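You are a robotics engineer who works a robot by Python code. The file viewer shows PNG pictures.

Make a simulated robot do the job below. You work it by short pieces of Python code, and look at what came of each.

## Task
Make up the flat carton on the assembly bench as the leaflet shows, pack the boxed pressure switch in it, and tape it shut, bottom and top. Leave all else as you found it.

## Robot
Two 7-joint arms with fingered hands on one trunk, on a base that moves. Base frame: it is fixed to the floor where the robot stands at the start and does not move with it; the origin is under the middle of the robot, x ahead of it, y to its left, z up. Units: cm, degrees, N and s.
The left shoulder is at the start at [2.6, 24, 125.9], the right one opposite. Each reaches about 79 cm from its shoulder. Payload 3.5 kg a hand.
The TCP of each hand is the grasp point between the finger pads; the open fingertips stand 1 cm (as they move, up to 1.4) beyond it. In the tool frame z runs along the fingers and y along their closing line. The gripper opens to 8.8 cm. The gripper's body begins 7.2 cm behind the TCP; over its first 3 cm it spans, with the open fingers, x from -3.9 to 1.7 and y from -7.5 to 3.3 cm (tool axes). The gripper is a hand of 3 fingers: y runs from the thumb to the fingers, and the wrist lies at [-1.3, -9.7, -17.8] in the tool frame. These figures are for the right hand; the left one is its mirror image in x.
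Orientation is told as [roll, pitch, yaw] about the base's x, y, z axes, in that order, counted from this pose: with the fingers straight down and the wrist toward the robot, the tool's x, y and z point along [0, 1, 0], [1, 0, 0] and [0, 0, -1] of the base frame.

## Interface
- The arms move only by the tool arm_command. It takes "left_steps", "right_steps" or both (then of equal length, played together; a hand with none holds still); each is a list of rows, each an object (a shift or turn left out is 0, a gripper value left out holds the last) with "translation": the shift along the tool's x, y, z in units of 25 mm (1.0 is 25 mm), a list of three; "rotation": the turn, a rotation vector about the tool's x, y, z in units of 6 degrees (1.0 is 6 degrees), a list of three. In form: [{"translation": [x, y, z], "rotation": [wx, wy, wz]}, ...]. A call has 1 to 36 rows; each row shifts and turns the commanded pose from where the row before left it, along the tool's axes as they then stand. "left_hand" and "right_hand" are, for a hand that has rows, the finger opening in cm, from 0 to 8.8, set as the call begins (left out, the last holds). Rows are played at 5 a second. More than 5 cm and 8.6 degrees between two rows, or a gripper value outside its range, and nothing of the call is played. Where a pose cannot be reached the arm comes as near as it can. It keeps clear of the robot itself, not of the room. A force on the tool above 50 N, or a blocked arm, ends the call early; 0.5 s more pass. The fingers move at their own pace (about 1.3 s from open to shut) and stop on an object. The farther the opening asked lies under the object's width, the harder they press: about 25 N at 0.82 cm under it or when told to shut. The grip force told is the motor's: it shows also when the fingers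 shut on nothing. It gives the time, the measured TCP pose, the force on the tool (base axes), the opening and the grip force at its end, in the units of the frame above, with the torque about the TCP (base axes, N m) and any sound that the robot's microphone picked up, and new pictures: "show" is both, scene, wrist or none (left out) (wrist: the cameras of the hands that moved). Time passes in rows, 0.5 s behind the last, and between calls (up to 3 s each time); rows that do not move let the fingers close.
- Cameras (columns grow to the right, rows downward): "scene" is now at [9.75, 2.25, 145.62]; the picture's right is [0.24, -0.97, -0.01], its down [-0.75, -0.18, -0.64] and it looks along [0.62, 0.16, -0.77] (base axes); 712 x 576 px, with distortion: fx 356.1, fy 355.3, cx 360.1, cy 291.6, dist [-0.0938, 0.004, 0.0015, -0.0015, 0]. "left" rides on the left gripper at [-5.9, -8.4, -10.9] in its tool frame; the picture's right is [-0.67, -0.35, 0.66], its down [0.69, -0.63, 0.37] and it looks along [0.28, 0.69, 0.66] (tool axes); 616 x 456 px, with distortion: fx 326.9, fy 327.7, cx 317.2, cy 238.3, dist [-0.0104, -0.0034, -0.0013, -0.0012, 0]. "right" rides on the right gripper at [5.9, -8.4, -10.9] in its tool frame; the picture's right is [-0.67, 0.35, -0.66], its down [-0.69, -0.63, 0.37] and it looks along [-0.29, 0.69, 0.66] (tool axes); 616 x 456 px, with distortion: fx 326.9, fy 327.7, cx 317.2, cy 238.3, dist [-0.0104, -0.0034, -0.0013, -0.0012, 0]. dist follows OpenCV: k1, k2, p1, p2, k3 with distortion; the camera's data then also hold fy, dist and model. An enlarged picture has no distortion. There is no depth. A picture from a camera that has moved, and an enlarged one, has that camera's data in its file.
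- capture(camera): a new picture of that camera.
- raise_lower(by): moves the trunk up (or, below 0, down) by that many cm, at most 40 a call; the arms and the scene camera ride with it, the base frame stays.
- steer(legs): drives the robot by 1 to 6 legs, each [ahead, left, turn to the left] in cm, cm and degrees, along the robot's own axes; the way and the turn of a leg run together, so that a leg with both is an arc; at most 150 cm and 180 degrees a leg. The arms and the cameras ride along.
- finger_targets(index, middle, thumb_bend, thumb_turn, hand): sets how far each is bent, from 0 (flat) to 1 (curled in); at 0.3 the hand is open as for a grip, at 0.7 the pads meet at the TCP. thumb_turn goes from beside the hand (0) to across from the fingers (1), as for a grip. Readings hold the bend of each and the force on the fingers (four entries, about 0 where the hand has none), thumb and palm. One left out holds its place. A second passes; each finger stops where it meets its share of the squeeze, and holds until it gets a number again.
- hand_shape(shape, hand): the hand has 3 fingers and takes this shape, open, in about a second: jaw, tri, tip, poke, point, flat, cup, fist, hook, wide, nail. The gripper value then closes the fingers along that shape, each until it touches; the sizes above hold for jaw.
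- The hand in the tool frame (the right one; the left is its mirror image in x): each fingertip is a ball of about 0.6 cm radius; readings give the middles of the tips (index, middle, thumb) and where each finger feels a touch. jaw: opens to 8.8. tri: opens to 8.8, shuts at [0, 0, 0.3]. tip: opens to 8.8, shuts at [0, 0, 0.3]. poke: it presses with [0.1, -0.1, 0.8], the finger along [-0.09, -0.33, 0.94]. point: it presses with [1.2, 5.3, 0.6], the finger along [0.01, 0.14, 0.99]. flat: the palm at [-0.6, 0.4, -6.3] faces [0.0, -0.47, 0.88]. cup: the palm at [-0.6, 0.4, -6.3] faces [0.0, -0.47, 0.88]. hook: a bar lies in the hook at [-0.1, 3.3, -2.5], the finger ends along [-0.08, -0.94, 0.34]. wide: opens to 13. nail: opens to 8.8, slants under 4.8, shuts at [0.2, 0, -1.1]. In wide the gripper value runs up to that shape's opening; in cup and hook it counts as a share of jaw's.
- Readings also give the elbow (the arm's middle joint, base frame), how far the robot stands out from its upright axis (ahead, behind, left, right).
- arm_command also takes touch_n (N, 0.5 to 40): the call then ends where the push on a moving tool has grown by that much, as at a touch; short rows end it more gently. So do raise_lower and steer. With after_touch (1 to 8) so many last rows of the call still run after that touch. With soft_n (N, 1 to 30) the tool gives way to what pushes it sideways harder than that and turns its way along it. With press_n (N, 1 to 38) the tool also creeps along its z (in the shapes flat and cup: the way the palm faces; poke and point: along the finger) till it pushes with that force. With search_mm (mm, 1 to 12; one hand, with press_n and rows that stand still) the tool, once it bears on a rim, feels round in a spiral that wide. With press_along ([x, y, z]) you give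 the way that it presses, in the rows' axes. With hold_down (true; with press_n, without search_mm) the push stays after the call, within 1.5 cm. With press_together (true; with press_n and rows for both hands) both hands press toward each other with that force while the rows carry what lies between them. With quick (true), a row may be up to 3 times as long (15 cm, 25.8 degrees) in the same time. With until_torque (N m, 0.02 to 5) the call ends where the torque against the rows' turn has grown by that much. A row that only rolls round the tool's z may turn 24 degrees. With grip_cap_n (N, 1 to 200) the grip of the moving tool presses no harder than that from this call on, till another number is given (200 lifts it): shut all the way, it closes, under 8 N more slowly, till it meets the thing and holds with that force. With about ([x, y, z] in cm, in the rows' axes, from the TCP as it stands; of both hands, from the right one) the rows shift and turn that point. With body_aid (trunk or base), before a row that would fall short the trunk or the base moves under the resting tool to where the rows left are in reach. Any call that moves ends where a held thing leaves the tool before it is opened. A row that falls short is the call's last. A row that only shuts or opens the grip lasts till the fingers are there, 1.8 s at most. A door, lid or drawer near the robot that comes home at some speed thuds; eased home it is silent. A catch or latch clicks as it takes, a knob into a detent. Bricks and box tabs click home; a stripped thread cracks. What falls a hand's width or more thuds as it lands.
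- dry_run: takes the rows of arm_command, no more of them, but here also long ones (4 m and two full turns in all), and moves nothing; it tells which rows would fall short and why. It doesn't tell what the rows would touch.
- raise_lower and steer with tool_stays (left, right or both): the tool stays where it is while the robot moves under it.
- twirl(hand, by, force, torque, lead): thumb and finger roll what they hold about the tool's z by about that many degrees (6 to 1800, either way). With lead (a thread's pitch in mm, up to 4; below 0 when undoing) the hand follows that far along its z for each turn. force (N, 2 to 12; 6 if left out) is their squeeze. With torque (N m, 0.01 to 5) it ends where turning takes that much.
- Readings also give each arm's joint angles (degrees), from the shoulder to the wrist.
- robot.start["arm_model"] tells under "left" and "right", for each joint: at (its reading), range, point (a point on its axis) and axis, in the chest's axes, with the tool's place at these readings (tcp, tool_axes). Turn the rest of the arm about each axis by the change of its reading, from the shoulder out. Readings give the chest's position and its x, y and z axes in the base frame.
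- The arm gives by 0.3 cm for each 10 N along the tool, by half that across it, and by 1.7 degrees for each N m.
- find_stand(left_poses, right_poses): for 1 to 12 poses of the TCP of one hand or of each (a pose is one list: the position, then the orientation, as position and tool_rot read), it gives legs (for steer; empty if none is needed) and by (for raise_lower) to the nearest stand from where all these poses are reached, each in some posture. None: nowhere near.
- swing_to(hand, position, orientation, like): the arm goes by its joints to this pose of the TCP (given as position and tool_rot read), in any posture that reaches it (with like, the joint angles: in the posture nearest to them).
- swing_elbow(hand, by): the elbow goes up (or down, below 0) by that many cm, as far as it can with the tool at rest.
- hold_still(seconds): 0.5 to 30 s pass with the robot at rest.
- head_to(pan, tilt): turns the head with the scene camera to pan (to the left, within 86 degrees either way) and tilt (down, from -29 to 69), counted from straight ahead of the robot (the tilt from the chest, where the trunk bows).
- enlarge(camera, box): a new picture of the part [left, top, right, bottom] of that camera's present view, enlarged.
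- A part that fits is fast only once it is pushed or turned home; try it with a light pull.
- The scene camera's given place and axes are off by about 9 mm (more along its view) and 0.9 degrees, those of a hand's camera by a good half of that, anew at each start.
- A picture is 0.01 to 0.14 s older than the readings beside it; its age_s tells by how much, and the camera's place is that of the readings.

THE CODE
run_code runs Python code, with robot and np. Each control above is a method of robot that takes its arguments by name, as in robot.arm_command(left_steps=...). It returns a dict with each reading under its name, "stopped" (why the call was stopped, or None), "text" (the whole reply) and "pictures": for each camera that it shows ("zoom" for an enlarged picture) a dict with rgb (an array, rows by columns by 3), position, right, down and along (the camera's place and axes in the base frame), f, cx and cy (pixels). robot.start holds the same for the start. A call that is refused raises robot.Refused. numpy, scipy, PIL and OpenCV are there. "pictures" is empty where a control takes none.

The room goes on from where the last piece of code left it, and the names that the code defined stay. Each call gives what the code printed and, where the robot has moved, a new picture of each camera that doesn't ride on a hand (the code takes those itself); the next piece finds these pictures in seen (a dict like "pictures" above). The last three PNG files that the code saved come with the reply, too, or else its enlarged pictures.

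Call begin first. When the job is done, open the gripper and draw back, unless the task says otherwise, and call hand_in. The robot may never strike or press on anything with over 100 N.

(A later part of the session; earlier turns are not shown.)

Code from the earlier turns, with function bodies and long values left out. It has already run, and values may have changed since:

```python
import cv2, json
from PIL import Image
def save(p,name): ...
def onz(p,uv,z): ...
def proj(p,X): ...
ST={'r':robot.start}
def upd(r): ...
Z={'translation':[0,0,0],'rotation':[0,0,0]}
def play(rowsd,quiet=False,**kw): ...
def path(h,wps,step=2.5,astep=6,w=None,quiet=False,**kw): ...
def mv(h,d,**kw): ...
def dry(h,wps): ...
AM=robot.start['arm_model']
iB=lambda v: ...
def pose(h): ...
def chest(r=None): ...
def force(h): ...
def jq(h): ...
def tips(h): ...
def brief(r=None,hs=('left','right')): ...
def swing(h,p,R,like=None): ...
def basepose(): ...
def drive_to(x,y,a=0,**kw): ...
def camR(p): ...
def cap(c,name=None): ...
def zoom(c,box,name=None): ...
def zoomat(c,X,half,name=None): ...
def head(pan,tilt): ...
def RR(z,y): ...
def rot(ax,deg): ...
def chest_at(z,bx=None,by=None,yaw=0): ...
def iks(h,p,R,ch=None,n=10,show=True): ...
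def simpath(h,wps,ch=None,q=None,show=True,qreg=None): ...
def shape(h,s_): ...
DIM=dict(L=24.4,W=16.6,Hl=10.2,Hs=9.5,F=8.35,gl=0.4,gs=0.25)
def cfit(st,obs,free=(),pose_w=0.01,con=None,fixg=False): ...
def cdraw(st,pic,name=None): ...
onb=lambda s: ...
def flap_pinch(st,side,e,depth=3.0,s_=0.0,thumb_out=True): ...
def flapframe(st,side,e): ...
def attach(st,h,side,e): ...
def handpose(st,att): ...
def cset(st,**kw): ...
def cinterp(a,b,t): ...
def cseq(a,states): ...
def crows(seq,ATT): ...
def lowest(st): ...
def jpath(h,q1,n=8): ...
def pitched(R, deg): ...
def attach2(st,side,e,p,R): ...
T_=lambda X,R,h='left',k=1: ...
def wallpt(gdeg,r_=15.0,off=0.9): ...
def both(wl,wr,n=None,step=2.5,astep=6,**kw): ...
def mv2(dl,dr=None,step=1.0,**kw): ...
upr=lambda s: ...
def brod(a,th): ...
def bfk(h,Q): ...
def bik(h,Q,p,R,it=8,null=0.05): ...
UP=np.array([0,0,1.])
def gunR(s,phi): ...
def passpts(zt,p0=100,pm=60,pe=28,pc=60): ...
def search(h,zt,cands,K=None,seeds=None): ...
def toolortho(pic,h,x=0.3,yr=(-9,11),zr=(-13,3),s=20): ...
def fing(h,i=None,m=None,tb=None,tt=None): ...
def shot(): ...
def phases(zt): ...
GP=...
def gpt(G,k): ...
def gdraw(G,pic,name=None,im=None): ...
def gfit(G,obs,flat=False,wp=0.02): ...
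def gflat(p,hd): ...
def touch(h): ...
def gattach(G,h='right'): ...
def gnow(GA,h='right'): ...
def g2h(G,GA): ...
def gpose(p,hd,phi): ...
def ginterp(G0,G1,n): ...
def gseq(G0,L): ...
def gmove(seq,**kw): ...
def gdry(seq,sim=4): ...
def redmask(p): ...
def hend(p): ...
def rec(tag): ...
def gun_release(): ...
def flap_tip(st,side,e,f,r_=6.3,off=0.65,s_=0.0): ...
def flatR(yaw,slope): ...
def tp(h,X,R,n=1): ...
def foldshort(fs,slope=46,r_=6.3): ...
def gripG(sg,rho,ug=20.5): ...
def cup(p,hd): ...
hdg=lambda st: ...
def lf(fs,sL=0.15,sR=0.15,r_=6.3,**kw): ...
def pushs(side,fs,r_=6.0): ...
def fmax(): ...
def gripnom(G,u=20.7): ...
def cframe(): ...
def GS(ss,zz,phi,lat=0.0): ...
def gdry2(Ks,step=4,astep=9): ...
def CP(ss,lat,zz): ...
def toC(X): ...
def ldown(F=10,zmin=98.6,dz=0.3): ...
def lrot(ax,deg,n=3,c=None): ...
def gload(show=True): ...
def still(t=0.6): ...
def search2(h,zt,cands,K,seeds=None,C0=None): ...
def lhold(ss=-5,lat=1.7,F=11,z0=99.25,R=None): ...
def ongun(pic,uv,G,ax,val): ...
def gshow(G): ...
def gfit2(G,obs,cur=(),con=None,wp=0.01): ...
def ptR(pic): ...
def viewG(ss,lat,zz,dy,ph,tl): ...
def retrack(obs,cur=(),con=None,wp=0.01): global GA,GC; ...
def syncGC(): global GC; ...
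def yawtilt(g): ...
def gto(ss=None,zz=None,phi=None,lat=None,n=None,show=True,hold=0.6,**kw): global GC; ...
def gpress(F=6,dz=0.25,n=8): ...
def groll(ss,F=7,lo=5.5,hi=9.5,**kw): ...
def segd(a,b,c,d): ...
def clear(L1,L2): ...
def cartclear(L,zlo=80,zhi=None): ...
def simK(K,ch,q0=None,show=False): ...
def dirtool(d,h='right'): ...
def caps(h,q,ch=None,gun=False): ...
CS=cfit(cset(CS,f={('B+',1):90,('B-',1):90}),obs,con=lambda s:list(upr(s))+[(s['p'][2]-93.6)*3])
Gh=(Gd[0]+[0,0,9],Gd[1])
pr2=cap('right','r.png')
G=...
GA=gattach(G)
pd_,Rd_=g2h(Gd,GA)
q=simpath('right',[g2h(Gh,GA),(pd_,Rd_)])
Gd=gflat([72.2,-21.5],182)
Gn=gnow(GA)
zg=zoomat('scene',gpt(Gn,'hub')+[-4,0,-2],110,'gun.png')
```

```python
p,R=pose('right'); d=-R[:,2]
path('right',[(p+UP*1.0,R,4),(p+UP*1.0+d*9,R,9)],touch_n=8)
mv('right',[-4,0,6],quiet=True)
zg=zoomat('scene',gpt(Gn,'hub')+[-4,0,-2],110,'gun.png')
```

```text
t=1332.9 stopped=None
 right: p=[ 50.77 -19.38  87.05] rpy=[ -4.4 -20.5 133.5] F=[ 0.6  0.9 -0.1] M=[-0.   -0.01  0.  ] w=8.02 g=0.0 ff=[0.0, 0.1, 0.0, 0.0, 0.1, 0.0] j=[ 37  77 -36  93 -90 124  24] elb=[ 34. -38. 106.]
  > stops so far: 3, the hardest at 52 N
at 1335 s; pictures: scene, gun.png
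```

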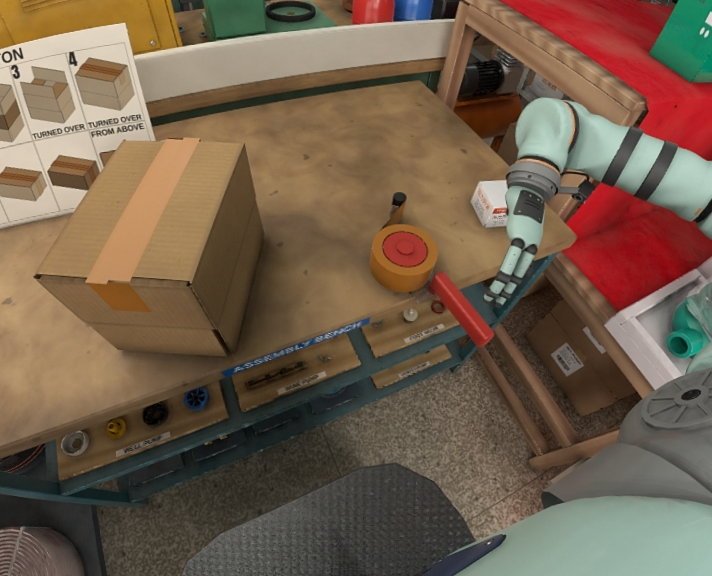

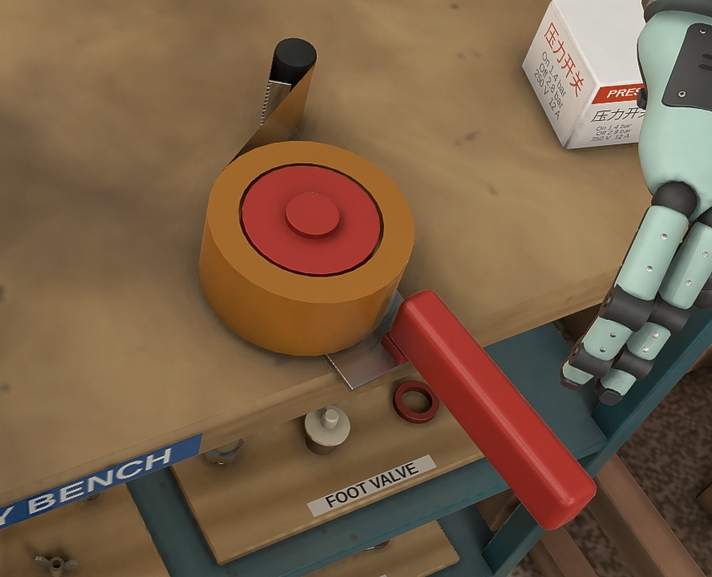

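```python
GG=gfit(Gd,[(zg,(294,53),'roller'),(zg,(313,213),'hub'),(zg,(353,388),'plate')],flat=True,wp=0.002)
def endR(h,ang):
    """tool z points inward along Y; ang = direction of the wrist from the top, + toward the robot"""
    z_=np.array([0,1.,0]) if h=='right' else np.array([0,-1.,0]); a=np.radians(ang); y_=-np.array([-np.sin(a),0,np.cos(a)]); return RR(z_,y_)
Yc=27; out=[]
for a0 in (120,135):
  KK=[(92.5,a0),(98,a0),(98,a0-45),(98,a0-90),(98,a0-135),(98,a0-180),(86.4,a0-180)]
  for bx in (12,17,22):
    for cz in (106,112,118,124,130):
      c,C=chest_at(cz,bx,Yc)
      seeds=np.array([[40,40,-20,90,j5,j6,j7] for j5 in (-100,0,100) for j6 in (-80,80) for j7 in (-120,0,120)],float); Q=seeds.copy(); err=np.zeros(len(Q)); mg=np.full(len(Q),999.); Qs=[]
      rg=np.array(AM['right']['range'])
      for k,(zz,an) in enumerate(KK):
        p_=np.array([69,Yc-13.2,zz]); R_=endR('right',an)
        Q,e,P=bik('right',Q,np.tile(C.T@(p_-c),(len(Q),1)),np.tile(C.T@R_,(len(Q),1,1)),it=30 if k==0 else 12); err=np.maximum(err,e); Qs.append(Q)
        mg=np.minimum(mg,np.minimum(np.minimum(Q-rg[:,0],rg[:,1]-Q).min(1),np.minimum(np.abs(Q[:,5])-15,Q[:,3]-25)))
      sc=np.where(err<0.5,mg,-err); i=sc.argmax(); out.append((round(sc[i]),a0,bx,cz,Qs[0][i].round(0),Qs[3][i].round(0),Qs[-1][i].round(0)))
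for o in sorted(out,key=lambda x:-x[0])[:8]: print(o)
```

```text
gun [ 72.05 -19.95  83.  ] [[-0.095, 0.995, 0.0], [-0.995, -0.095, 0.0], [0.0, -0.0, 1.0]] res [0.12 0.26 0.14] d [-0.15  1.55  0.    0.    0.    3.45]
(6, 135, 17, 118, array([  46.,   45.,  -71.,   65., -120.,  -78.,  -79.]), array([  88.,   70., -111.,  102., -129.,  -21.,   -8.]), array([  77.,   35., -116.,   36., -142., -108.,  134.]))
(4, 135, 12, 112, array([  54.,   50.,  -67.,   69., -122.,  -70.,  -77.]), array([ 105.,   71., -118.,   98., -136.,  -25.,   10.]), array([  85.,   35., -112.,   29., -137., -119.,  147.]))
(4, 135, 17, 112, array([  48.,   56.,  -66.,   84., -121.,  -66.,  -86.]), array([ 106.,   77., -120.,  111., -128.,  -19.,   -5.]), array([  91.,   48., -119.,   60., -146.,  -96.,  131.]))
(4, 135, 22, 124, array([  38.,   39.,  -72.,   56., -120.,  -86.,  -78.]), array([  70.,   68., -103.,  103., -124.,  -19.,  -25.]), array([  68.,   31., -118.,   35., -143., -103.,  126.]))
(2, 120, 22, 106, array([  36.,   71.,  -47.,  116., -119.,  -38.,  -93.]), array([ 40.,  71., -15., 124., -94.,  61., -75.]), array([ 53.,  52., -35.,  84., -83., 115., -61.]))
(2, 135, 12, 106, array([  57.,   60.,  -62.,   86., -121.,  -59.,  -83.]), array([ 123.,   77., -126.,  106., -142.,  -24.,   20.]), array([ 100.,   49., -116.,   55., -142., -105.,  142.]))
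(1, 120, 22, 118, array([  39.,   56.,  -69.,   87., -120.,  -59.,  -85.]), array([  99.,   73., -124.,  111., -134.,  -21.,   10.]), array([  77.,   40., -117.,   50., -140., -108.,  143.]))
(1, 135, 22, 112, array([  41.,   61.,  -63.,   96., -121.,  -63.,  -93.]), array([ 42.,  78., -41., 122., -84.,  27., -86.]), array([ 49.,  50., -42.,  78., -87., 106., -76.]))
at 1335 s; pictures: none, as the robot has not moved
```

```python
out=[]
for a0,a1 in ((90,0),(60,-30),(45,-45),(105,15),(0,90),(-30,60),(20,-70)):
  KK=[(92.5,a0),(88.7,a0),(98,a0),(98,(a0+a1)/2),(98,a1),(86.4,a1)]; best=[]
  for bx in (12,17,22):
    for cz in (106,112,118,124,130):
      c,C=chest_at(cz,bx,Yc)
      seeds=np.array([[40,40,-20,90,j5,j6,j7] for j5 in (-100,0,100) for j6 in (-80,80) for j7 in (-120,0,120)],float); Q=seeds.copy(); err=np.zeros(len(Q)); mg=np.full(len(Q),999.); Qs=[]
      for k,(zz,an) in enumerate(KK):
        p_=np.array([69,Yc-13.2,zz]); R_=endR('right',an)
        Q,e,P=bik('right',Q,np.tile(C.T@(p_-c),(len(Q),1)),np.tile(C.T@R_,(len(Q),1,1)),it=30 if k==0 else 12); err=np.maximum(err,e); Qs.append(Q)
        mg=np.minimum(mg,np.minimum(np.minimum(Q-rg[:,0],rg[:,1]-Q).min(1),np.minimum(np.abs(Q[:,5])-15,Q[:,3]-25)))
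      sc=np.where(err<0.5,mg,-err); i=sc.argmax(); best.append((round(sc[i]),(a0,a1),bx,cz,Qs[0][i].round(0),Qs[3][i].round(0),Qs[-1][i].round(0)))
  for o in sorted(best,key=lambda x:-x[0])[:2]: print(o)
```

```text
(34, (90, 0), 22, 124, array([  9.,  16.,  -3.,  83., 124., -57.,  12.]), array([ 18.,  43., -22., 102., 103., -53.,  93.]), array([ 28.,  34., -28.,  72., 119., -83., 120.]))
(31, (90, 0), 17, 118, array([ 18.,  16.,   2.,  88., 114., -59.,  27.]), array([ 29.,  45., -19., 101., 105., -58., 103.]), array([ 38.,  38., -27.,  73., 123., -87., 128.]))
(31, (60, -30), 12, 106, array([  39.,   50.,  -16.,  105., -103.,   50., -111.]), array([ 60.,  57., -23.,  94., -99.,  85., -85.]), array([ 65.,  47., -38.,  66., -94., 110., -86.]))
(26, (60, -30), 17, 118, array([  24.,   42.,  -23.,   95.,  -93.,   42., -133.]), array([ 42.,  53., -31.,  93., -96.,  72., -92.]), array([ 53.,  38., -45.,  53., -94., 104., -99.]))
(34, (45, -45), 17, 112, array([  30.,   50.,  -20.,  106., -105.,   55., -104.]), array([ 50.,  55., -26.,  95., -97.,  89., -81.]), array([ 58.,  43., -44.,  60., -91., 115., -86.]))
(30, (45, -45), 12, 106, array([ 46.,  58., -25., 103., -96.,  53., -99.]), array([ 65.,  56., -27.,  87., -96.,  95., -81.]), array([ 71.,  45., -46.,  55., -90., 121., -86.]))
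(37, (105, 15), 12, 112, array([ 28.,  18.,   3.,  84., 124., -57.,  12.]), array([ 37.,  45., -15.,  99., 104., -54.,  92.]), array([ 43.,  40., -22.,  78., 118., -82., 122.]))
(33, (105, 15), 17, 112, array([ 20.,  14.,   6.,  97., 118., -60.,  19.]), array([ 30.,  49., -14., 111., 100., -51.,  98.]), array([ 36.,  47., -25.,  93., 117., -74., 125.]))
(32, (0, 90), 22, 124, array([ 33.,  45., -36.,  83., 126., -76., 126.]), array([ 16.,  37., -16., 102., 101., -60.,  95.]), array([ 12.,   9.,   3.,  67., 127., -68.,   2.]))
(31, (0, 90), 12, 118, array([ 50.,  38., -30.,  64., 130., -92., 131.]), array([ 35.,  34., -11.,  88., 104., -71., 100.]), array([ 29.,  12.,   6.,  60., 123., -66.,   9.]))
(31, (-30, 60), 12, 106, array([ 69.,  50., -35.,  69., -94., 114., -80.]), array([  59.,   55.,  -21.,   94., -101.,   87.,  -85.]), array([  35.,   46.,  -18.,   99.,  -99.,   46., -121.]))
(27, (-30, 60), 12, 112, array([ 67.,  45., -45.,  57., -90., 110., -91.]), array([  53.,   51.,  -26.,   88., -100.,   82.,  -92.]), array([  32.,   40.,  -22.,   87.,  -91.,   45., -137.]))
(35, (20, -70), 17, 106, array([  43.,   53.,  -14.,  108., -107.,   81.,  -84.]), array([ 63.,  56., -25.,  90., -92., 110., -68.]), array([ 65.,  47., -46.,  61., -82., 128., -69.]))
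(29, (20, -70), 22, 112, array([  29.,   52.,  -17.,  112., -107.,   74.,  -87.]), array([ 48.,  55., -25.,  97., -93., 103., -68.]), array([ 54.,  44., -46.,  64., -84., 123., -72.]))
at 1335 s; pictures: none, as the robot has not moved
```

```python
shape('right','flat')
RRf=flatR(45,30); RLf=flatR(-50,30)
pT,RT=tp('right',[66,-2,108],RRf)[:2]
qs=iks('right',pT,RT); qT=[q for q in qs if q[5]<0][0]; jpath('right',qT,6)
```

```text
right [ 72.  86. -35. 124. 124. -85.  39.] m 20 elb [ 37. -37. 116.]
   right [  75.   88.  -38.  124. -103.   82.  171.] m 1 elb [ 37. -37. 117.]
[ 47. -20.  93.] wrist [ 57. -31. 107.] elb [ 30. -40. 110.]
[ 54. -10. 100.] wrist [ 58. -28. 110.] elb [ 32. -40. 111.]
[ 62.  -5. 111.] wrist [ 58. -25. 113.] elb [ 33. -39. 112.]
[ 69.  -6. 117.] wrist [ 58. -22. 116.] elb [ 34. -39. 113.]
[ 72.  -7. 116.] wrist [ 57. -20. 119.] elb [ 35. -38. 114.]
[ 69.  -7. 111.] wrist [ 55. -17. 122.] elb [ 36. -38. 115.]
[ 59.  -8. 107.] wrist [ 53. -15. 125.] elb [ 37. -37. 116.]
at 1335 s; pictures: scene
```

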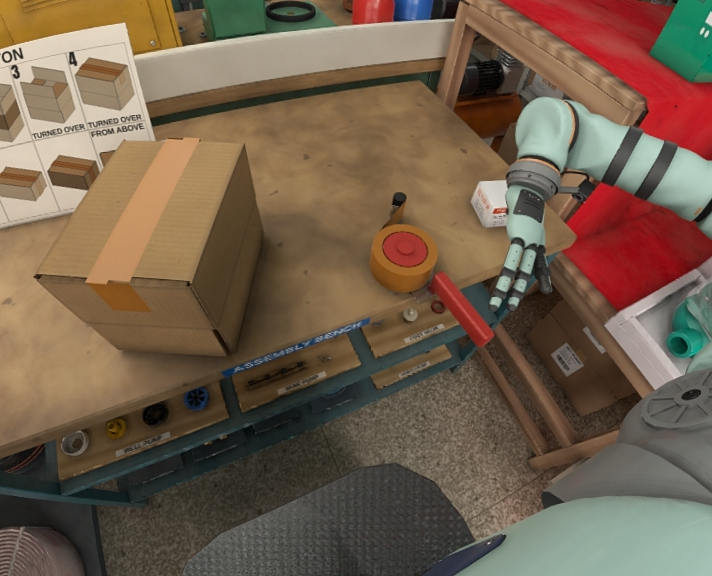

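```python
upd(robot.raise_lower(by=118-chest()[0][2]))
swing('right',pT+[0,0,6],RT,qT)
mv('left',[0,-6,0],quiet=True)
drive_to(17,24,0); head(0,46)
a=tp('left',CP(9,0,103),RLf); b=tp('right',CP(-9,0,103),RRf)
simpath('left',[a]); simpath('right',[b])
both([(a[0]+[0,0,4],RLf),a[:2]],[(b[0]+[0,0,4],RRf),b[:2]])
print(clear(caps('right',jq('right')),caps('left',jq('left'))))
```

```text
t=1340.6 stopped=None
 right: p=[ 58.95  -7.5  112.83] rpy=[-0.2  1.8 44.7] F=[ 0.5 -0.1  0.5] M=[ 0.01 -0.01 -0.01] w=0.01 g=0.2 ff=[0.0, 0.0, 0.1, 0.1, 0.0, 0.0] j=[ 68  82 -38 120 121 -84  37] elb=[ 36. -37. 123.]
  > stops so far: 3, the hardest at 52 N
base (array([16.69, 24.15]), -0.09999999999999964) None
   [ 56.22  28.22 101.61] [ 63.  46. -47. 128.  91. -97.  65.] err 0.0 m 16 elb [ 47.  63. 111.]
   [ 71.59   8.11 101.66] [ 59.  49. -34.  96.  97. -91.  29.] err 0.0 m 48 elb [ 46. -17. 110.]
t=1347.6 stopped=None
 left: p=[ 56.14  28.35 101.89] rpy=[ -0.2   2.  -50. ] F=[ 0.2  0.3 -0.3] M=[ 0.01 -0.01 -0.01] w=8.06 g=0.0 ff=[0.1, 0.1, 0.1, 0.0, 0.0, 0.1] j=[ 74  54 -59 129  89 -83  66] elb=[ 47.  64. 117.]
 right: p=[ 71.69   8.04 101.8 ] rpy=[ 0.1  1.8 45.2] F=[-0.9  0.7  0. ] M=[-0.   -0.02  0.01] w=0.01 g=0.1 ff=[0.0, 0.0, 0.1, 0.1, 0.1, 0.0] j=[ 66  57 -48  98 100 -78  28] elb=[ 45. -19. 115.]
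  > stops so far: 3, the hardest at 52 N
(np.float64(11.5), 'palm', 'fingers')
at 1348 s; pictures: scene
```

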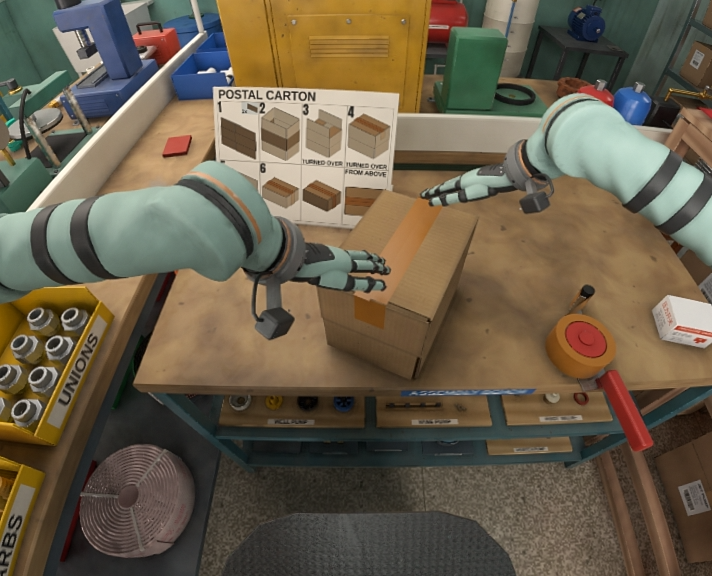

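```python
def bdown(F=3.5,zmin=98.5,dz=0.25):
    for k in range(10):
        d={h:(-dz if force(h)[2]<F and tips(h)[1][2]>zmin else 0) for h in('left','right')}
        if not any(d.values()): break
        both([(pose('left')[0]+[0,0,d['left']],None,2)],[(pose('right')[0]+[0,0,d['right']],None,2)],quiet=True); still(0.5)
    print(tips('left')[1],tips('right')[1],force('left'),force('right'))
both([tp('left',CP(9,0,99.7),RLf)[:2]],[tp('right',CP(-9,0,99.7),RRf)[:2]],step=1,quiet=True); still(0.5); bdown()
def steer_carton(c1,hd1,n=24):
    c0=np.r_[CS['p'][:2],0]; c1=np.r_[c1,0]; dh=hd1-hdg(CS); W={}
    for h in('left','right'):
        p,R=pose(h); t0=tips(h)[1]; W[h]=[]
        for i in range(1,n+1):
            t=c0+(c1-c0)*i/n+rot(UP,dh*i/n)@(t0-c0); Q=rot(UP,dh*i/n*0.25); W[h].append((t+Q@(p-t0),Q@R,1))
    both(W['left'],W['right']); still(0.5)
    CS['p']=np.r_[c1[:2],CS['p'][2]]; CS['R']=rot(UP,dh)@CS['R']
steer_carton([70,23],122,12); bdown(); steer_carton([69,29],90,12)
z=zoomat('scene',CP(0,0,92),135,'j1.png'); cdraw(CS,z,'d.png')
```

```text
[62.63 21.73 99.28] [78.62 14.03 99.08] [ 1.25 -0.36  3.9 ] [-0.74  0.36  4.5 ]
t=1357.0 stopped=None
 left: p=[59.75 37.53 97.91] rpy=[  0.    1.2 -58.1] F=[-2.4 -0.6  4.6] M=[-0.32 -0.27 -0.18] w=8.06 g=0.0 ff=[0.0, 4.8, 0.0, 0.0, 0.0, 0.1] j=[ 60  67 -53 123  95 -67  28] elb=[ 41.  71. 115.]
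 right: p=[67.05 10.89 97.81] rpy=[-0.5  1.8 37.2] F=[2.4 0.2 4. ] M=[ 0.15 -0.32 -0.1 ] w=0.01 g=0.0 ff=[0.1, 4.1, 0.0, 0.0, 0.2, 0.0] j=[ 62  57 -51 111  85 -78  50] elb=[ 45. -20. 113.]
  > stops so far: 3, the hardest at 52 N
[65.27 30.42 99.4 ] [74.79 15.46 99.04] [-2.42 -0.84  5.5 ] [1.4  0.84 4.4 ]
t=1360.4 stopped=None
 left: p=[64.34 45.71 97.78] rpy=[  0.1   1.4 -66.3] F=[-1.6 -1.2  3.3] M=[-0.23 -0.15 -0.12] w=8.06 g=0.0 ff=[0.0, 3.6, 0.0, 0.1, 0.1, 0.0] j=[ 56  72 -48 107 117 -69  -6] elb=[ 39.  73. 115.]
 right: p=[60.9  16.58 97.92] rpy=[-0.2  1.6 28.6] F=[ 1.1 -1.6  3.8] M=[ 0.16 -0.39 -0.17] w=0.01 g=0.1 ff=[0.0, 4.6, 0.0, 0.0, 0.1, 0.1] j=[ 66  52 -58 125  78 -92  83] elb=[ 47. -17. 113.]
  > stops so far: 3, the hardest at 52 N
at 1361 s; pictures: scene, j1.png, d.png
```

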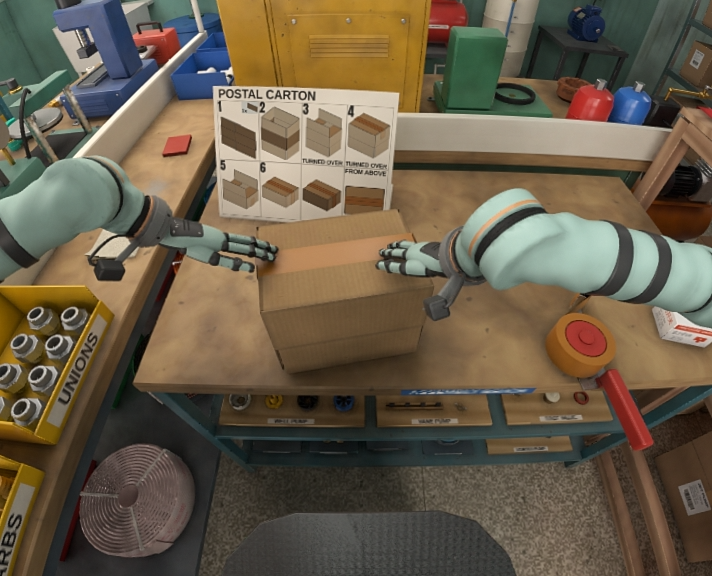

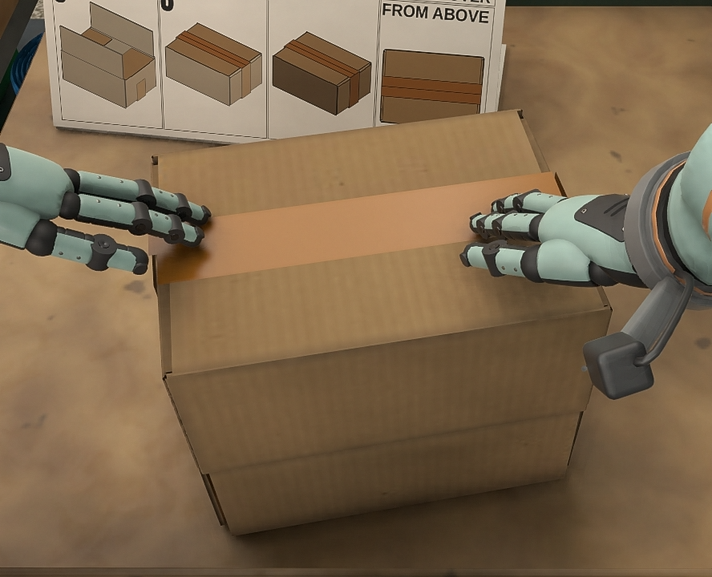

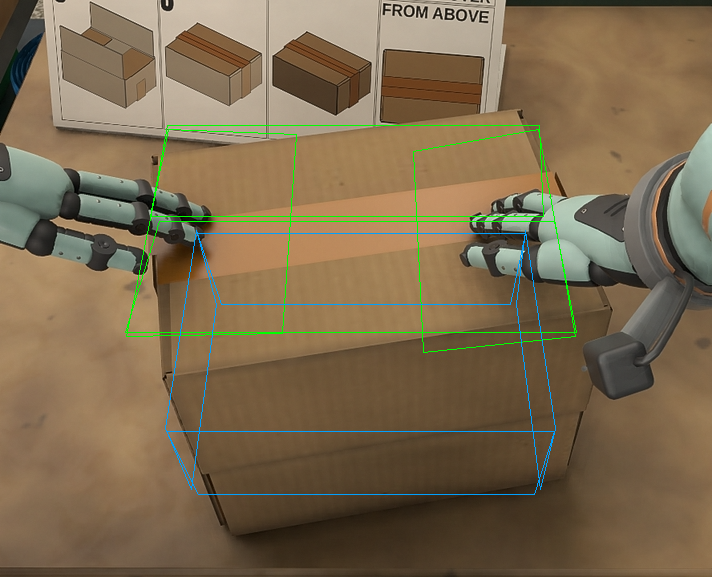

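```python
obs=[(z,(155,159),('B-',1,1,0)),(z,(521,112),('B-',1,-1,0)),(z,(166,377),('B+',1,1,0)),(z,(610,308),('B+',1,-1,0)),(z,(235,534),('B+',-1,1,1)),(z,(567,478),('B+',-1,-1,1))]
CS=cfit(CS,obs,con=lambda s:list(upr(s))+[(s['p'][2]-93.6)*3]); print(hdg(CS))
bdown(4); steer_carton([69,29.3],88.5,8)
both([(pose('left')[0]+[0,0,2],None,4),(pose('left')[0]+[0,8,6],None)],[(pose('right')[0]+[0,0,2],None,4),(pose('right')[0]+[0,-10,6],None)],quiet=True)
z=zoomat('scene',CP(0,0,92),135,'j1.png')
```

```text
p [68.11 28.04 93.59] axes [[-0.187, 0.982, -0.001], [-0.982, -0.187, 0.002], [0.001, 0.002, 1.0]] skew -1.9 {} res [0.22 0.25 0.05 0.25 0.21 0.25]
100.75097098373841
[68.89 37.88 99.24] [69.28 19.91 99.23] [-1.26 -1.17  4.2 ] [ 1.82 -0.06  4.  ]
t=1363.0 stopped=None
 left: p=[67.69 46.69 97.84] rpy=[  0.1   1.3 -69. ] F=[-2.3 -0.1  5. ] M=[-0.47 -0.24 -0.2 ] w=8.06 g=0.1 ff=[0.0, 5.1, 0.0, 0.0, 0.0, 0.1] j=[ 58  67 -48  96 122 -74 -15] elb=[ 41.  71. 115.]
 right: p=[59.75 18.28 97.87] rpy=[-0.4  1.9 25.9] F=[ 1.8 -1.   4. ] M=[ 0.11 -0.27 -0.14] w=0.01 g=0.0 ff=[0.1, 3.7, 0.0, 0.1, 0.0, 0.0] j=[ 69  49 -60 126  78 -97  92] elb=[ 48. -15. 113.]
  > stops so far: 3, the hardest at 52 N
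at 1366 s; pictures: scene, j1.png
```

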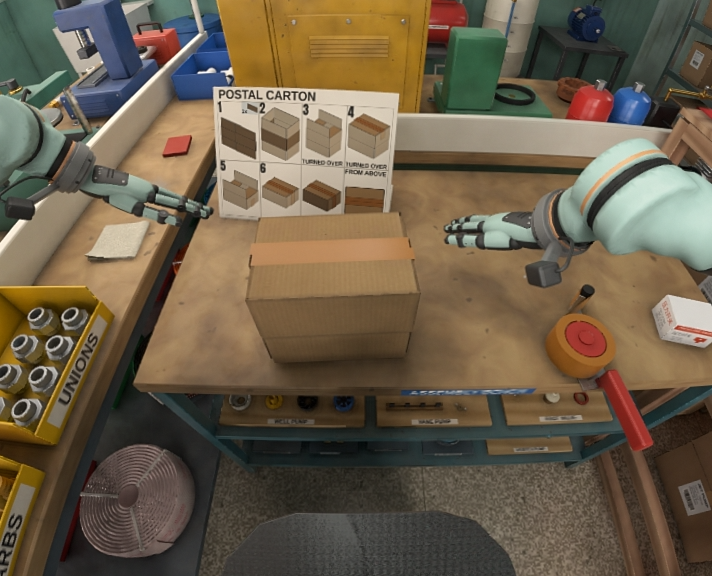

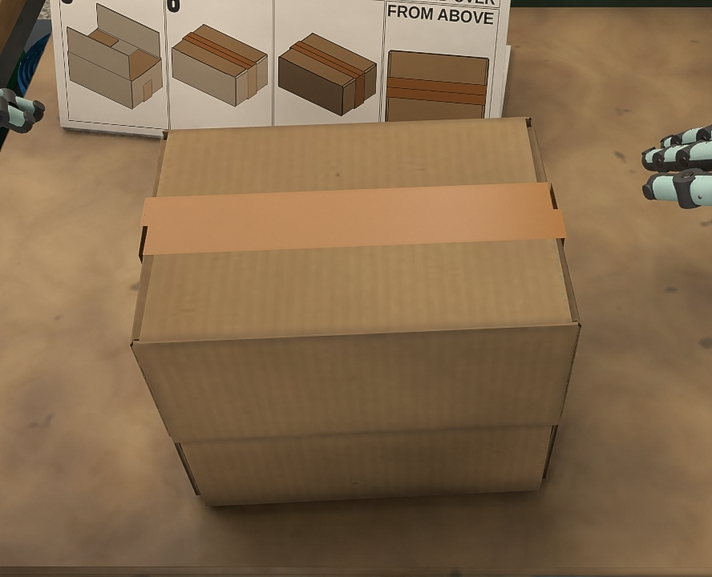

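```python
print(CS, DIM)
print(GP)
brief()
s=cap('scene'); save(s,'s.png')
```

```text
{'p': array([69.  , 29.3 , 93.59]), 'R': array([[ 0.03, -1.  ,  0.  ],
       [ 1.  ,  0.03,  0.  ],
       [-0.  ,  0.  ,  1.  ]]), 'g': np.float64(-1.8673645371022065), 'f': {('A+', 1): np.float64(92.82081234889478), ('A-', 1): np.float64(99.68568259988643), ('B+', 1): 90, ('B-', 1): 90, ('A+', -1): 0.0, ('A-', -1): 0.0, ('B+', -1): np.float64(0.0604724355930255), ('B-', -1): 0.0}} {'L': 24.4, 'W': 17.2, 'Hl': 10.2, 'Hs': 9.5, 'F': 8.4, 'gl': 0.4, 'gs': 0.25}
{'roller': [0, 0, 2.7], 'rollerb': [0, 0, -2.6], 'hub': [6.14, 10.6, 2.65], 'hend': [3.65, 29.3, 1.7], 'hroot': [3.65, 16.5, 1.7], 'plate': [7.1, 17.9, -2.7], 'blade': [2.65, 1.15, 2.5], 'bladeb': [2.65, 1.15, -2.5], 'plateo': [7.1, 17.9, -3.0], 'pt': [1.6, 18.1, -2.85], 'pb': [-0.7, 0.1, -2.85], 'pto': [1.6, 18.1, -3.0], 'pk': [7.2, 7.1, -3.0], 'ptR': [np.float64(1.6000000000000063), np.float64(18.520984040902356), np.float64(-2.518695506232946)], 'heR': [2.3, 29.44, 0.08]}
t=1365.8 stopped=None
 left: p=[ 67.72  54.68 103.75] rpy=[ -0.2   1.9 -69. ] F=[ 0.4 -0.6  1.4] M=[-0.02 -0.03  0.01] w=8.06 g=0.0 ff=[0.0, 0.1, 0.0, 0.0, 0.1, 0.0] j=[ 60  76 -43  89 137 -86 -21] elb=[ 39.  73. 118.]
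 right: p=[ 59.82   8.17 103.53] rpy=[-0.2  2.4 26.1] F=[ 0.3  0.5 -0.2] M=[ 0.03 -0.01  0.01] w=0.01 g=0.0 ff=[0.0, 0.0, 0.1, 0.0, 0.1, 0.0] j=[ 65  70 -48 131  92 -89  76] elb=[ 41. -23. 118.]
  > stops so far: 3, the hardest at 52 N
at 1366 s; pictures: s.png
```

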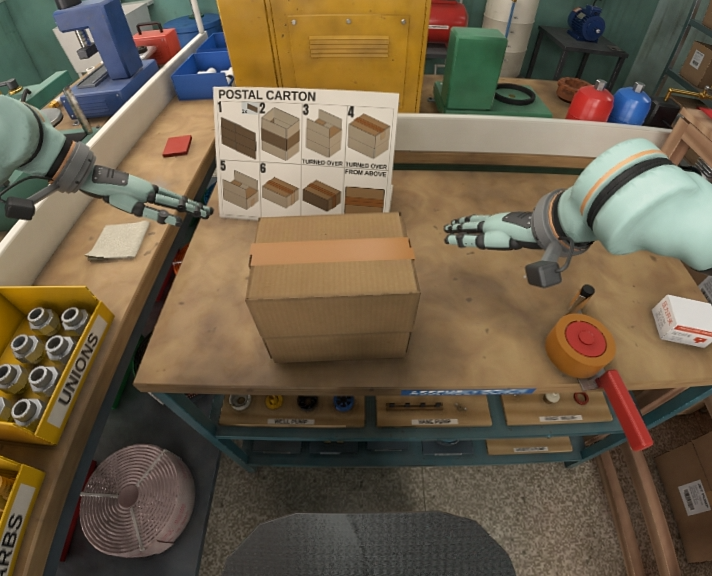

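```python
z=zoom('scene',[205,80,405,230],'leaf.png')
```

```text
at 1366 s; pictures: leaf.png
```

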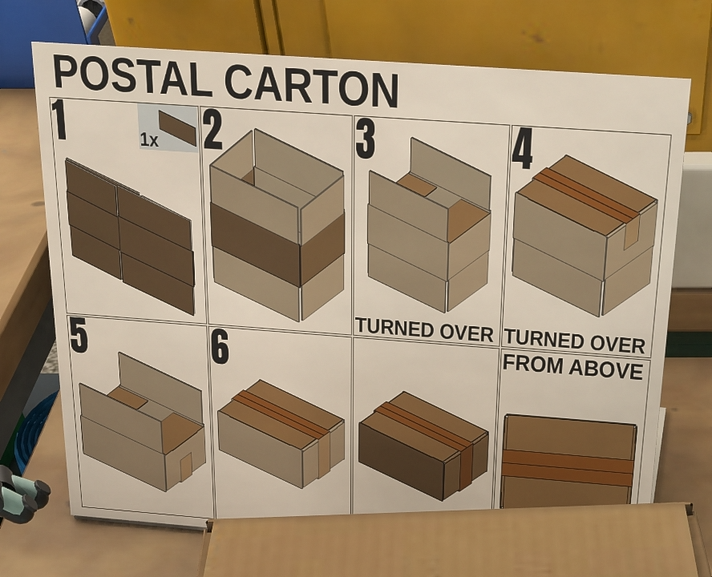

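```python
z=zoomat('scene',[69,29,92],110,'z.png')
pr=cap('right','r.png')
print(pr['position'],pr['along'])
print(CS['p'],hdg(CS))
Image.fromarray(cdraw(CS,z)).save('z2.png')
```

```text
[ 49.72  10.78 114.7 ] [ 0.73  0.04 -0.68]
[69.   29.3  93.59] 88.49999999999999
at 1366 s; pictures: z.png, r.png, z2.png
```

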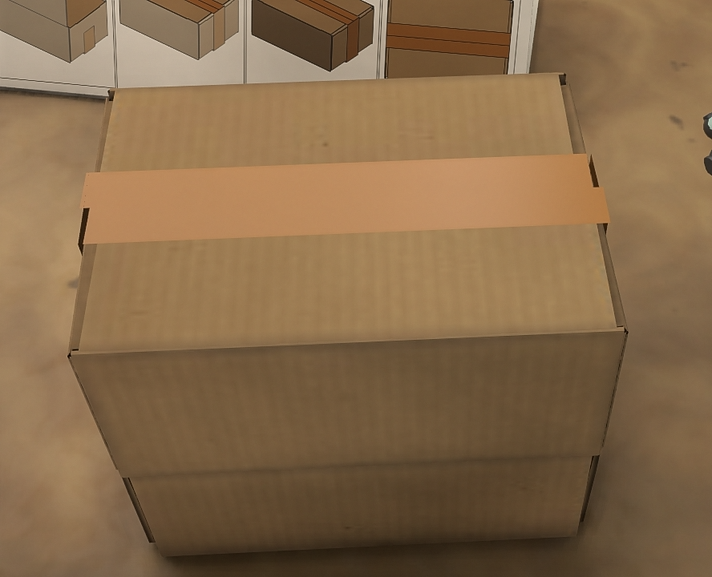

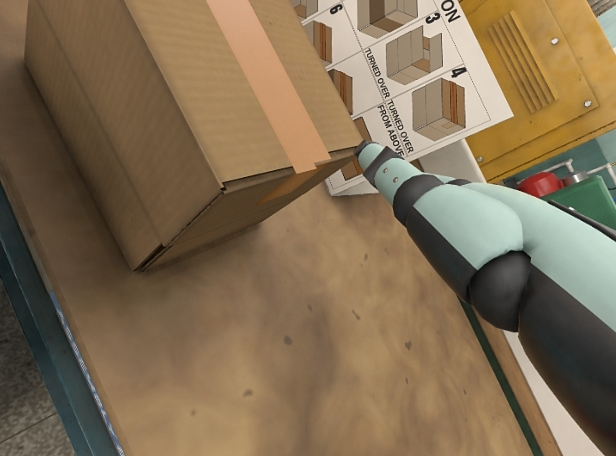

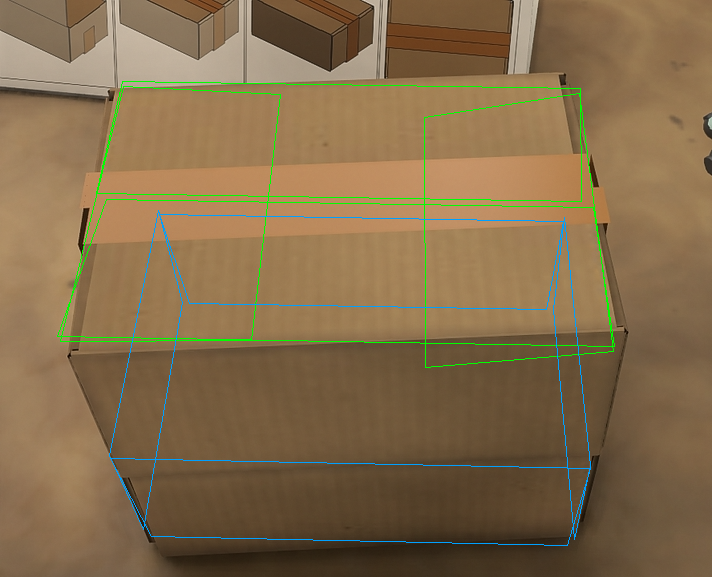

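```python
obs=[(z,(109,91),('B-',1,1,0)),(z,(566,73),('B-',1,-1,0)),(z,(69,354),('B+',1,1,0)),(z,(627,329),('B+',1,-1,0)),(z,(163,557),('B+',-1,1,1)),(z,(577,536),('B+',-1,-1,1)),(z,(121,477),('B+',-1,1,0)),(z,(601,455),('B+',-1,-1,0)),
 (pr,(221,185),('B+',1,-1,0)),(pr,(133,270),('B+',-1,-1,1))]
CS=cfit(CS,obs,free=[('B+',-1)],con=upr); print(hdg(CS))
zr=zoom('right',[210,110,390,243],'zr.png')
im=cdraw(CS,zr)
for zz in [98.6,96.6,94.6,93.6,92.6]:
    q=proj(zr,[CP(-12.4,-3,zz),CP(-12.4,3,zz)]); cv2.line(im,tuple(q[0].round().astype(int)),tuple(q[1].round().astype(int)),(255,0,0),1)
Image.fromarray(im).save('zr2.png')
```

```text
p [68.87 29.26 93.74] axes [[-0.054, 0.999, -0.002], [-0.999, -0.054, -0.0], [-0.0, 0.002, 1.0]] skew -1.2 {('B+', -1): np.float64(-1.7)} res [0.15 0.17 0.11 0.02 0.24 0.1  0.13 0.17 0.33 0.15]
93.1190444899602
at 1366 s; pictures: zr.png, zr2.png
```

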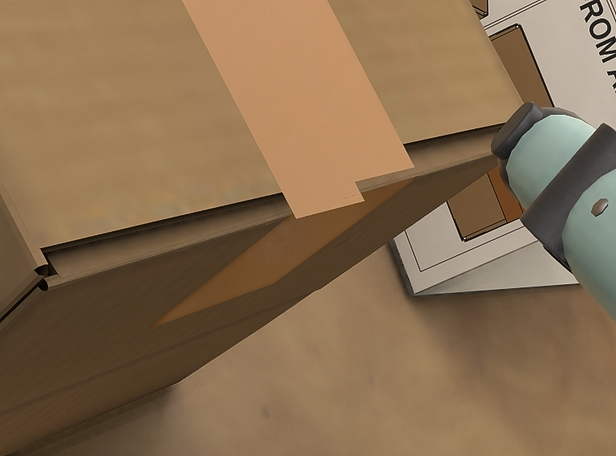

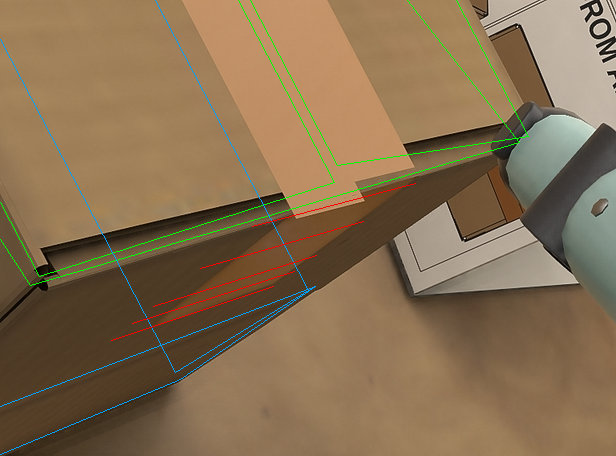

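```python
print(basepose(),chest()[0])
for by in (24.2,29):
    ch=chest_at(118,16.7,by,0); print('by',by)
    for h,sg in(('left',1),('right',-1)):
        Y=29.26+sg*13.3
        qs=iks(h,[69,Y,92.5],endR(h,90),ch,n=14)
        for q in qs:
            print('  from',q.round(0))
            simpath(h,[([69,Y,98],endR(h,90)),([69,Y,98],endR(h,45)),([69,Y,98],endR(h,0)),([69,Y,86.3],endR(h,0))],ch,q)
print(AM['left']['range'])
```

```text
(array([16.68, 24.11]), -0.09999999999999964) [ 17.03  23.98 118.91]
by 24.2
   left [ 18.  22.   3.  84. 124. -63.  24.] m 40 elb [31. 59. 91.]
   left [  50.   64.  -79.   85. -120.  -46.  -56.] m 44 elb [ 39.  71. 109.]
   left [ 41.  62. -64.  85.  22.  40. 111.] m 59 elb [ 37.  71. 106.]
  from [ 18.  22.   3.  84. 124. -63.  24.]
   [69.   42.56 98.  ] [ 18.  29.   1.  92. 122. -56.  33.] err 0.0 m 42 elb [31. 62. 93.]
   [69.   42.56 98.  ] [ 28.  53. -19.  97. 118. -57.  92.] err 0.0 m 46 elb [ 34.  70. 102.]
   [69.   42.56 98.  ] [ 47.  57. -35.  82. 142. -87. 133.] err 0.0 m 22 elb [ 41.  70. 107.]
   [69.   42.56 86.3 ] [ 39.  44. -30.  68. 133. -88. 120.] err 0.0 m 31 elb [ 40.  66. 101.]
  from [  50.   64.  -79.   85. -120.  -46.  -56.]
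   [69.   42.56 98.  ] [  48.   70.  -69.   94. -128.  -37.  -52.] err 0.0 m 36 elb [ 38.  73. 111.]
   [69.   42.56 98.  ] [  78.   76. -100.   98. -154.  -27.   15.] err 0.0 m 10 elb [ 41.  72. 120.]
   [69.   42.56 98.  ] [  96.   67. -118.   83. -164.  -60.   85.] err 0.0 m 0 elb [ 45.  68. 124.]
   [69.   42.56 86.3 ] [  78.   57. -111.   69. -164.  -59.   75.] err 0.0 m 0 elb [ 47.  66. 115.]
  from [ 41.  62. -64.  85.  22.  40. 111.]
   [69.   42.56 98.  ] [ 40.  67. -57.  94.  20.  33. 120.] err 0.0 m 50 elb [ 36.  73. 108.]
   [69.   42.56 98.  ] [  85.   75. -109.   98.   22.   29.  172.] err 0.0 m 0 elb [ 42.  71. 122.]
   [69.   42.56 98.  ] [ 106.   59. -147.  101.   51.   46.  172.] err 11.12 m 0 elb [ 47.  64. 127.]
   [69.   42.56 86.3 ] [  92.   49. -147.   84.   45.   56.  172.] err 9.93 m 0 elb [ 50.  62. 119.]
   right [ 43.  52. -64.  90.  38.  25.  98.] m 54 elb [ 40. -19. 103.]
   right [ 19.  17.  -8.  89. 111. -47.  25.] m 40 elb [31. -7. 90.]
   right [  52.   54.  -78.   90. -108.  -33.  -79.] m 54 elb [ 42. -19. 106.]
  from [ 43.  52. -64.  90.  38.  25.  98.]
   [69.   15.96 98.  ] [ 43.  56. -57.  99.  40.  15. 103.] err 0.0 m 45 elb [ 39. -21. 104.]
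   [69.   15.96 98.  ] [  85.   65. -104.  103.   52.   12.  155.] err 0.0 m 17 elb [ 46. -20. 120.]
   [69.   15.96 98.  ] [ 114.   46. -147.  106.   70.   39.  172.] err 8.54 m 0 elb [ 50.  -9. 130.]
   [69.   15.96 86.3 ] [  99.   38. -147.   90.   64.   46.  172.] err 7.69 m 0 elb [ 52.  -7. 121.]
  from [ 19.  17.  -8.  89. 111. -47.  25.]
   [69.   15.96 98.  ] [ 21.  24. -12.  98. 105. -41.  38.] err 0.0 m 46 elb [ 32. -11.  91.]
   [69.   15.96 98.  ] [ 33.  41. -24. 102.  95. -55. 110.] err 0.0 m 42 elb [ 38. -17.  98.]
   [69.   15.96 98.  ] [ 49.  46. -35.  88. 127. -81. 145.] err 0.0 m 27 elb [ 43. -17. 104.]
   [69.   15.96 86.3 ] [ 41.  34. -32.  74. 119. -81. 130.] err 0.0 m 42 elb [ 41. -13.  98.]
  from [  52.   54.  -78.   90. -108.  -33.  -79.]
   [69.   15.96 98.  ] [  49.   58.  -66.   99. -113.  -21.  -81.] err 0.0 m 45 elb [ 41. -21. 107.]
   [69.   15.96 98.  ] [  86.   65. -106.  103. -118.  -13.  -22.] err 0.0 m 41 elb [ 46. -20. 121.]
   [69.   15.96 98.  ] [ 110.   50. -136.   88. -139.  -48.   69.] err 0.0 m 11 elb [ 50. -11. 128.]
   [69.   15.96 86.3 ] [  85.   46. -118.   74. -157.  -45.   70.] err 0.0 m 7 elb [ 50. -12. 116.]
by 29
   left [ 42.  58. -65.  88.  29.  33. 105.] m 56 elb [ 38.  75. 105.]
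   left [  51.   60.  -79.   88. -115.  -40.  -66.] m 49 elb [ 41.  75. 108.]
   left [ 18.  20.  -3.  87. 119. -55.  24.] m 43 elb [31. 63. 91.]
  from [ 42.  58. -65.  88.  29.  33. 105.]
   [69.   42.56 98.  ] [ 42.  63. -58.  97.  29.  25. 113.] err 0.0 m 47 elb [ 38.  76. 107.]
   [69.   42.56 98.  ] [  83.   72. -104.  101.   28.   20.  172.] err 0.0 m 0 elb [ 43.  75. 121.]
   [69.   42.56 98.  ] [ 111.   54. -147.  105.   61.   41.  172.] err 9.84 m 0 elb [ 49.  66. 128.]
   [69.   42.56 86.3 ] [  96.   44. -147.   88.   55.   50.  172.] err 8.82 m 0 elb [ 51.  64. 120.]
  from [  51.   60.  -79.   88. -115.  -40.  -66.]
   [69.   42.56 98.  ] [  49.   65.  -69.   97. -122.  -29.  -64.] err 0.0 m 42 elb [ 39.  76. 109.]
   [69.   42.56 98.  ] [  84.   71. -106.  101. -139.  -20.   -0.] err 0.0 m 25 elb [ 43.  75. 121.]
   [69.   42.56 98.  ] [ 103.   60. -127.   86. -155.  -53.   78.] err 0.0 m 9 elb [ 47.  69. 126.]
   [69.   42.56 86.3 ] [  80.   53. -113.   72. -164.  -52.   75.] err 0.0 m 0 elb [ 48.  69. 116.]
  from [ 18.  20.  -3.  87. 119. -55.  24.]
   [69.   42.56 98.  ] [ 19.  27.  -6.  96. 115. -48.  35.] err 0.0 m 48 elb [31. 66. 92.]
   [69.   42.56 98.  ] [ 31.  50. -24. 100. 109. -53.  99.] err 0.0 m 44 elb [ 36.  74. 101.]
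   [69.   42.56 98.  ] [ 48.  53. -36.  86. 136. -82. 138.] err 0.0 m 28 elb [ 42.  73. 106.]
   [69.   42.56 86.3 ] [ 40.  40. -32.  72. 127. -84. 124.] err 0.0 m 37 elb [ 40.  69. 100.]
   right [  52.   60.  -79.   89. -115.  -39.  -68.] m 49 elb [ 41. -17. 107.]
   right [ 18.  19.  -3.  87. 117. -54.  24.] m 42 elb [31. -4. 90.]
   right [ 43.  57. -65.  89.  31.  32. 104.] m 55 elb [ 39. -17. 105.]
  from [  52.   60.  -79.   89. -115.  -39.  -68.]
   [69.   15.96 98.  ] [  49.   64.  -69.   98. -121.  -28.  -66.] err 0.0 m 43 elb [ 39. -18. 109.]
   [69.   15.96 98.  ] [  85.   70. -107.  102. -136.  -19.   -3.] err 0.0 m 28 elb [ 44. -17. 121.]
   [69.   15.96 98.  ] [ 104.   59. -129.   87. -152.  -52.   76.] err 0.0 m 12 elb [ 48. -11. 126.]
   [69.   15.96 86.3 ] [  81.   52. -113.   73. -164.  -50.   75.] err 0.0 m 0 elb [ 49. -11. 116.]
  from [ 18.  19.  -3.  87. 117. -54.  24.]
   [69.   15.96 98.  ] [ 20.  26.  -6.  96. 113. -48.  35.] err 0.0 m 48 elb [32. -7. 92.]
   [69.   15.96 98.  ] [ 31.  48. -23. 100. 106. -54. 101.] err 0.0 m 44 elb [ 36. -15. 100.]
   [69.   15.96 98.  ] [ 48.  52. -36.  86. 135. -82. 139.] err 0.0 m 29 elb [ 42. -15. 106.]
   [69.   15.96 86.3 ] [ 40.  39. -32.  72. 126. -83. 125.] err 0.0 m 38 elb [ 41. -11.  99.]
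  from [ 43.  57. -65.  89.  31.  32. 104.]
   [69.   15.96 98.  ] [ 42.  62. -58.  97.  31.  23. 112.] err 0.0 m 47 elb [ 38. -18. 107.]
   [69.   15.96 98.  ] [  83.   71. -104.  102.   29.   18.  172.] err 0.0 m 0 elb [ 43. -17. 120.]
   [69.   15.96 98.  ] [ 111.   53. -147.  106.   63.   40.  172.] err 9.65 m 0 elb [ 49.  -8. 129.]
   [69.   15.96 86.3 ] [  96.   44. -147.   89.   56.   49.  172.] err 8.67 m 0 elb [ 51.  -6. 120.]
[[-66.0, 170.0], [-23.0, 147.0], [-147.0, 147.0], [2.0, 144.0], [-164.0, 164.0], [-164.0, 164.0], [-172.0, 172.0]]
at 1366 s; pictures: none, as the robot has not moved
```

```python
s=cap('scene')
for uv,zz in [((113,318),88),((90,290),93),((58,445),85),((60,445),80),((185,250),80),((130,375),80)]: print(uv,zz,onz(s,uv,zz))
shape('left','jaw'); shape('right','jaw')
r=play({'left':[Z]*2,'right':[Z]*2},left_hand=5.0,right_hand=5.0,grip_cap_n=200)
print(ST['r']['left_fingertips'],ST['r']['right_fingertips'])
hd=hdg(CS); Qh=rot(UP,hd-90)
WL=[(CP(19,0,103),Qh@endR('left',70)),(CP(17.5,0,92.6),Qh@endR('left',90))]
WR=[(CP(-19,0,103),Qh@endR('right',70)),(CP(-17.5,0,92.6),Qh@endR('right',90))]
simpath('left',WL); simpath('right',WR)
dry('left',WL); dry('right',WR)
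```

```text
(113, 318) 88 [63.75 68.44 88.  ]
(90, 290) 93 [66.13 71.   93.  ]
(58, 445) 85 [42.37 70.77 85.  ]
(60, 445) 80 [43.53 74.72 80.  ]
(185, 250) 80 [88.35 65.82 80.  ]
(130, 375) 80 [56.66 66.66 80.  ]
t=1369.9 stopped=None
 left: p=[ 67.72  54.72 103.72] rpy=[ -0.3   1.9 -68.9] F=[0.4 0.4 0.1] M=[ 0.01 -0.   -0.02] w=4.97 g=0.0 ff=[0.0, 0.0, 0.1, 0.0, 0.0, 0.0] j=[ 60  76 -43  89 137 -86 -21] elb=[ 38.  73. 119.]
 right: p=[ 59.89   8.2  103.61] rpy=[-0.4  2.5 26.2] F=[ 0.4 -0.6 -0.6] M=[0.02 0.01 0.  ] w=4.9 g=0.0 ff=[0.0, 0.0, 0.0, 0.0, 0.0, 0.0] j=[ 65  70 -48 131  92 -89  76] elb=[ 42. -23. 118.]
  > stops so far: 3, the hardest at 52 N
[[-0.48, 3.03, 0.26], [0.96, 3.02, 0.38], [0.02, -3.16, 0.26]] [[0.44, 3.08, 0.23], [-0.97, 3.21, 0.23], [0.02, -3.19, 0.2]]
   [ 67.83  48.23 103.  ] [ 18.  60. -13. 100. 133. -41.  54.] err 0.0 m 31 elb [ 30.  73. 104.]
   [67.91 46.73 92.6 ] [ 14.  31.  -1.  83. 136. -57.  16.] err 0.0 m 28 elb [29. 63. 93.]
   [ 69.9   10.29 103.  ] [ 27.  39. -12.  99. 108. -53.  73.] err 0.0 m 45 elb [ 35. -17.  98.]
   [69.82 11.78 92.6 ] [ 21.  18.  -3.  81. 121. -59.  22.] err 0.0 m 41 elb [32. -9. 92.]
11 every row is in reach
left fingertips at the last pose, as now bent (base frame): [[60.3, 59.9, 93.1], [60.3, 59.8, 91.7], [54.3, 58.4, 92.6]]
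9 every row is in reach
right fingertips at the last pose, as now bent (base frame): [[69.0, 26.5, 93.2], [69.1, 26.5, 91.8], [62.9, 24.9, 92.6]]
at 1370 s; pictures: scene
```

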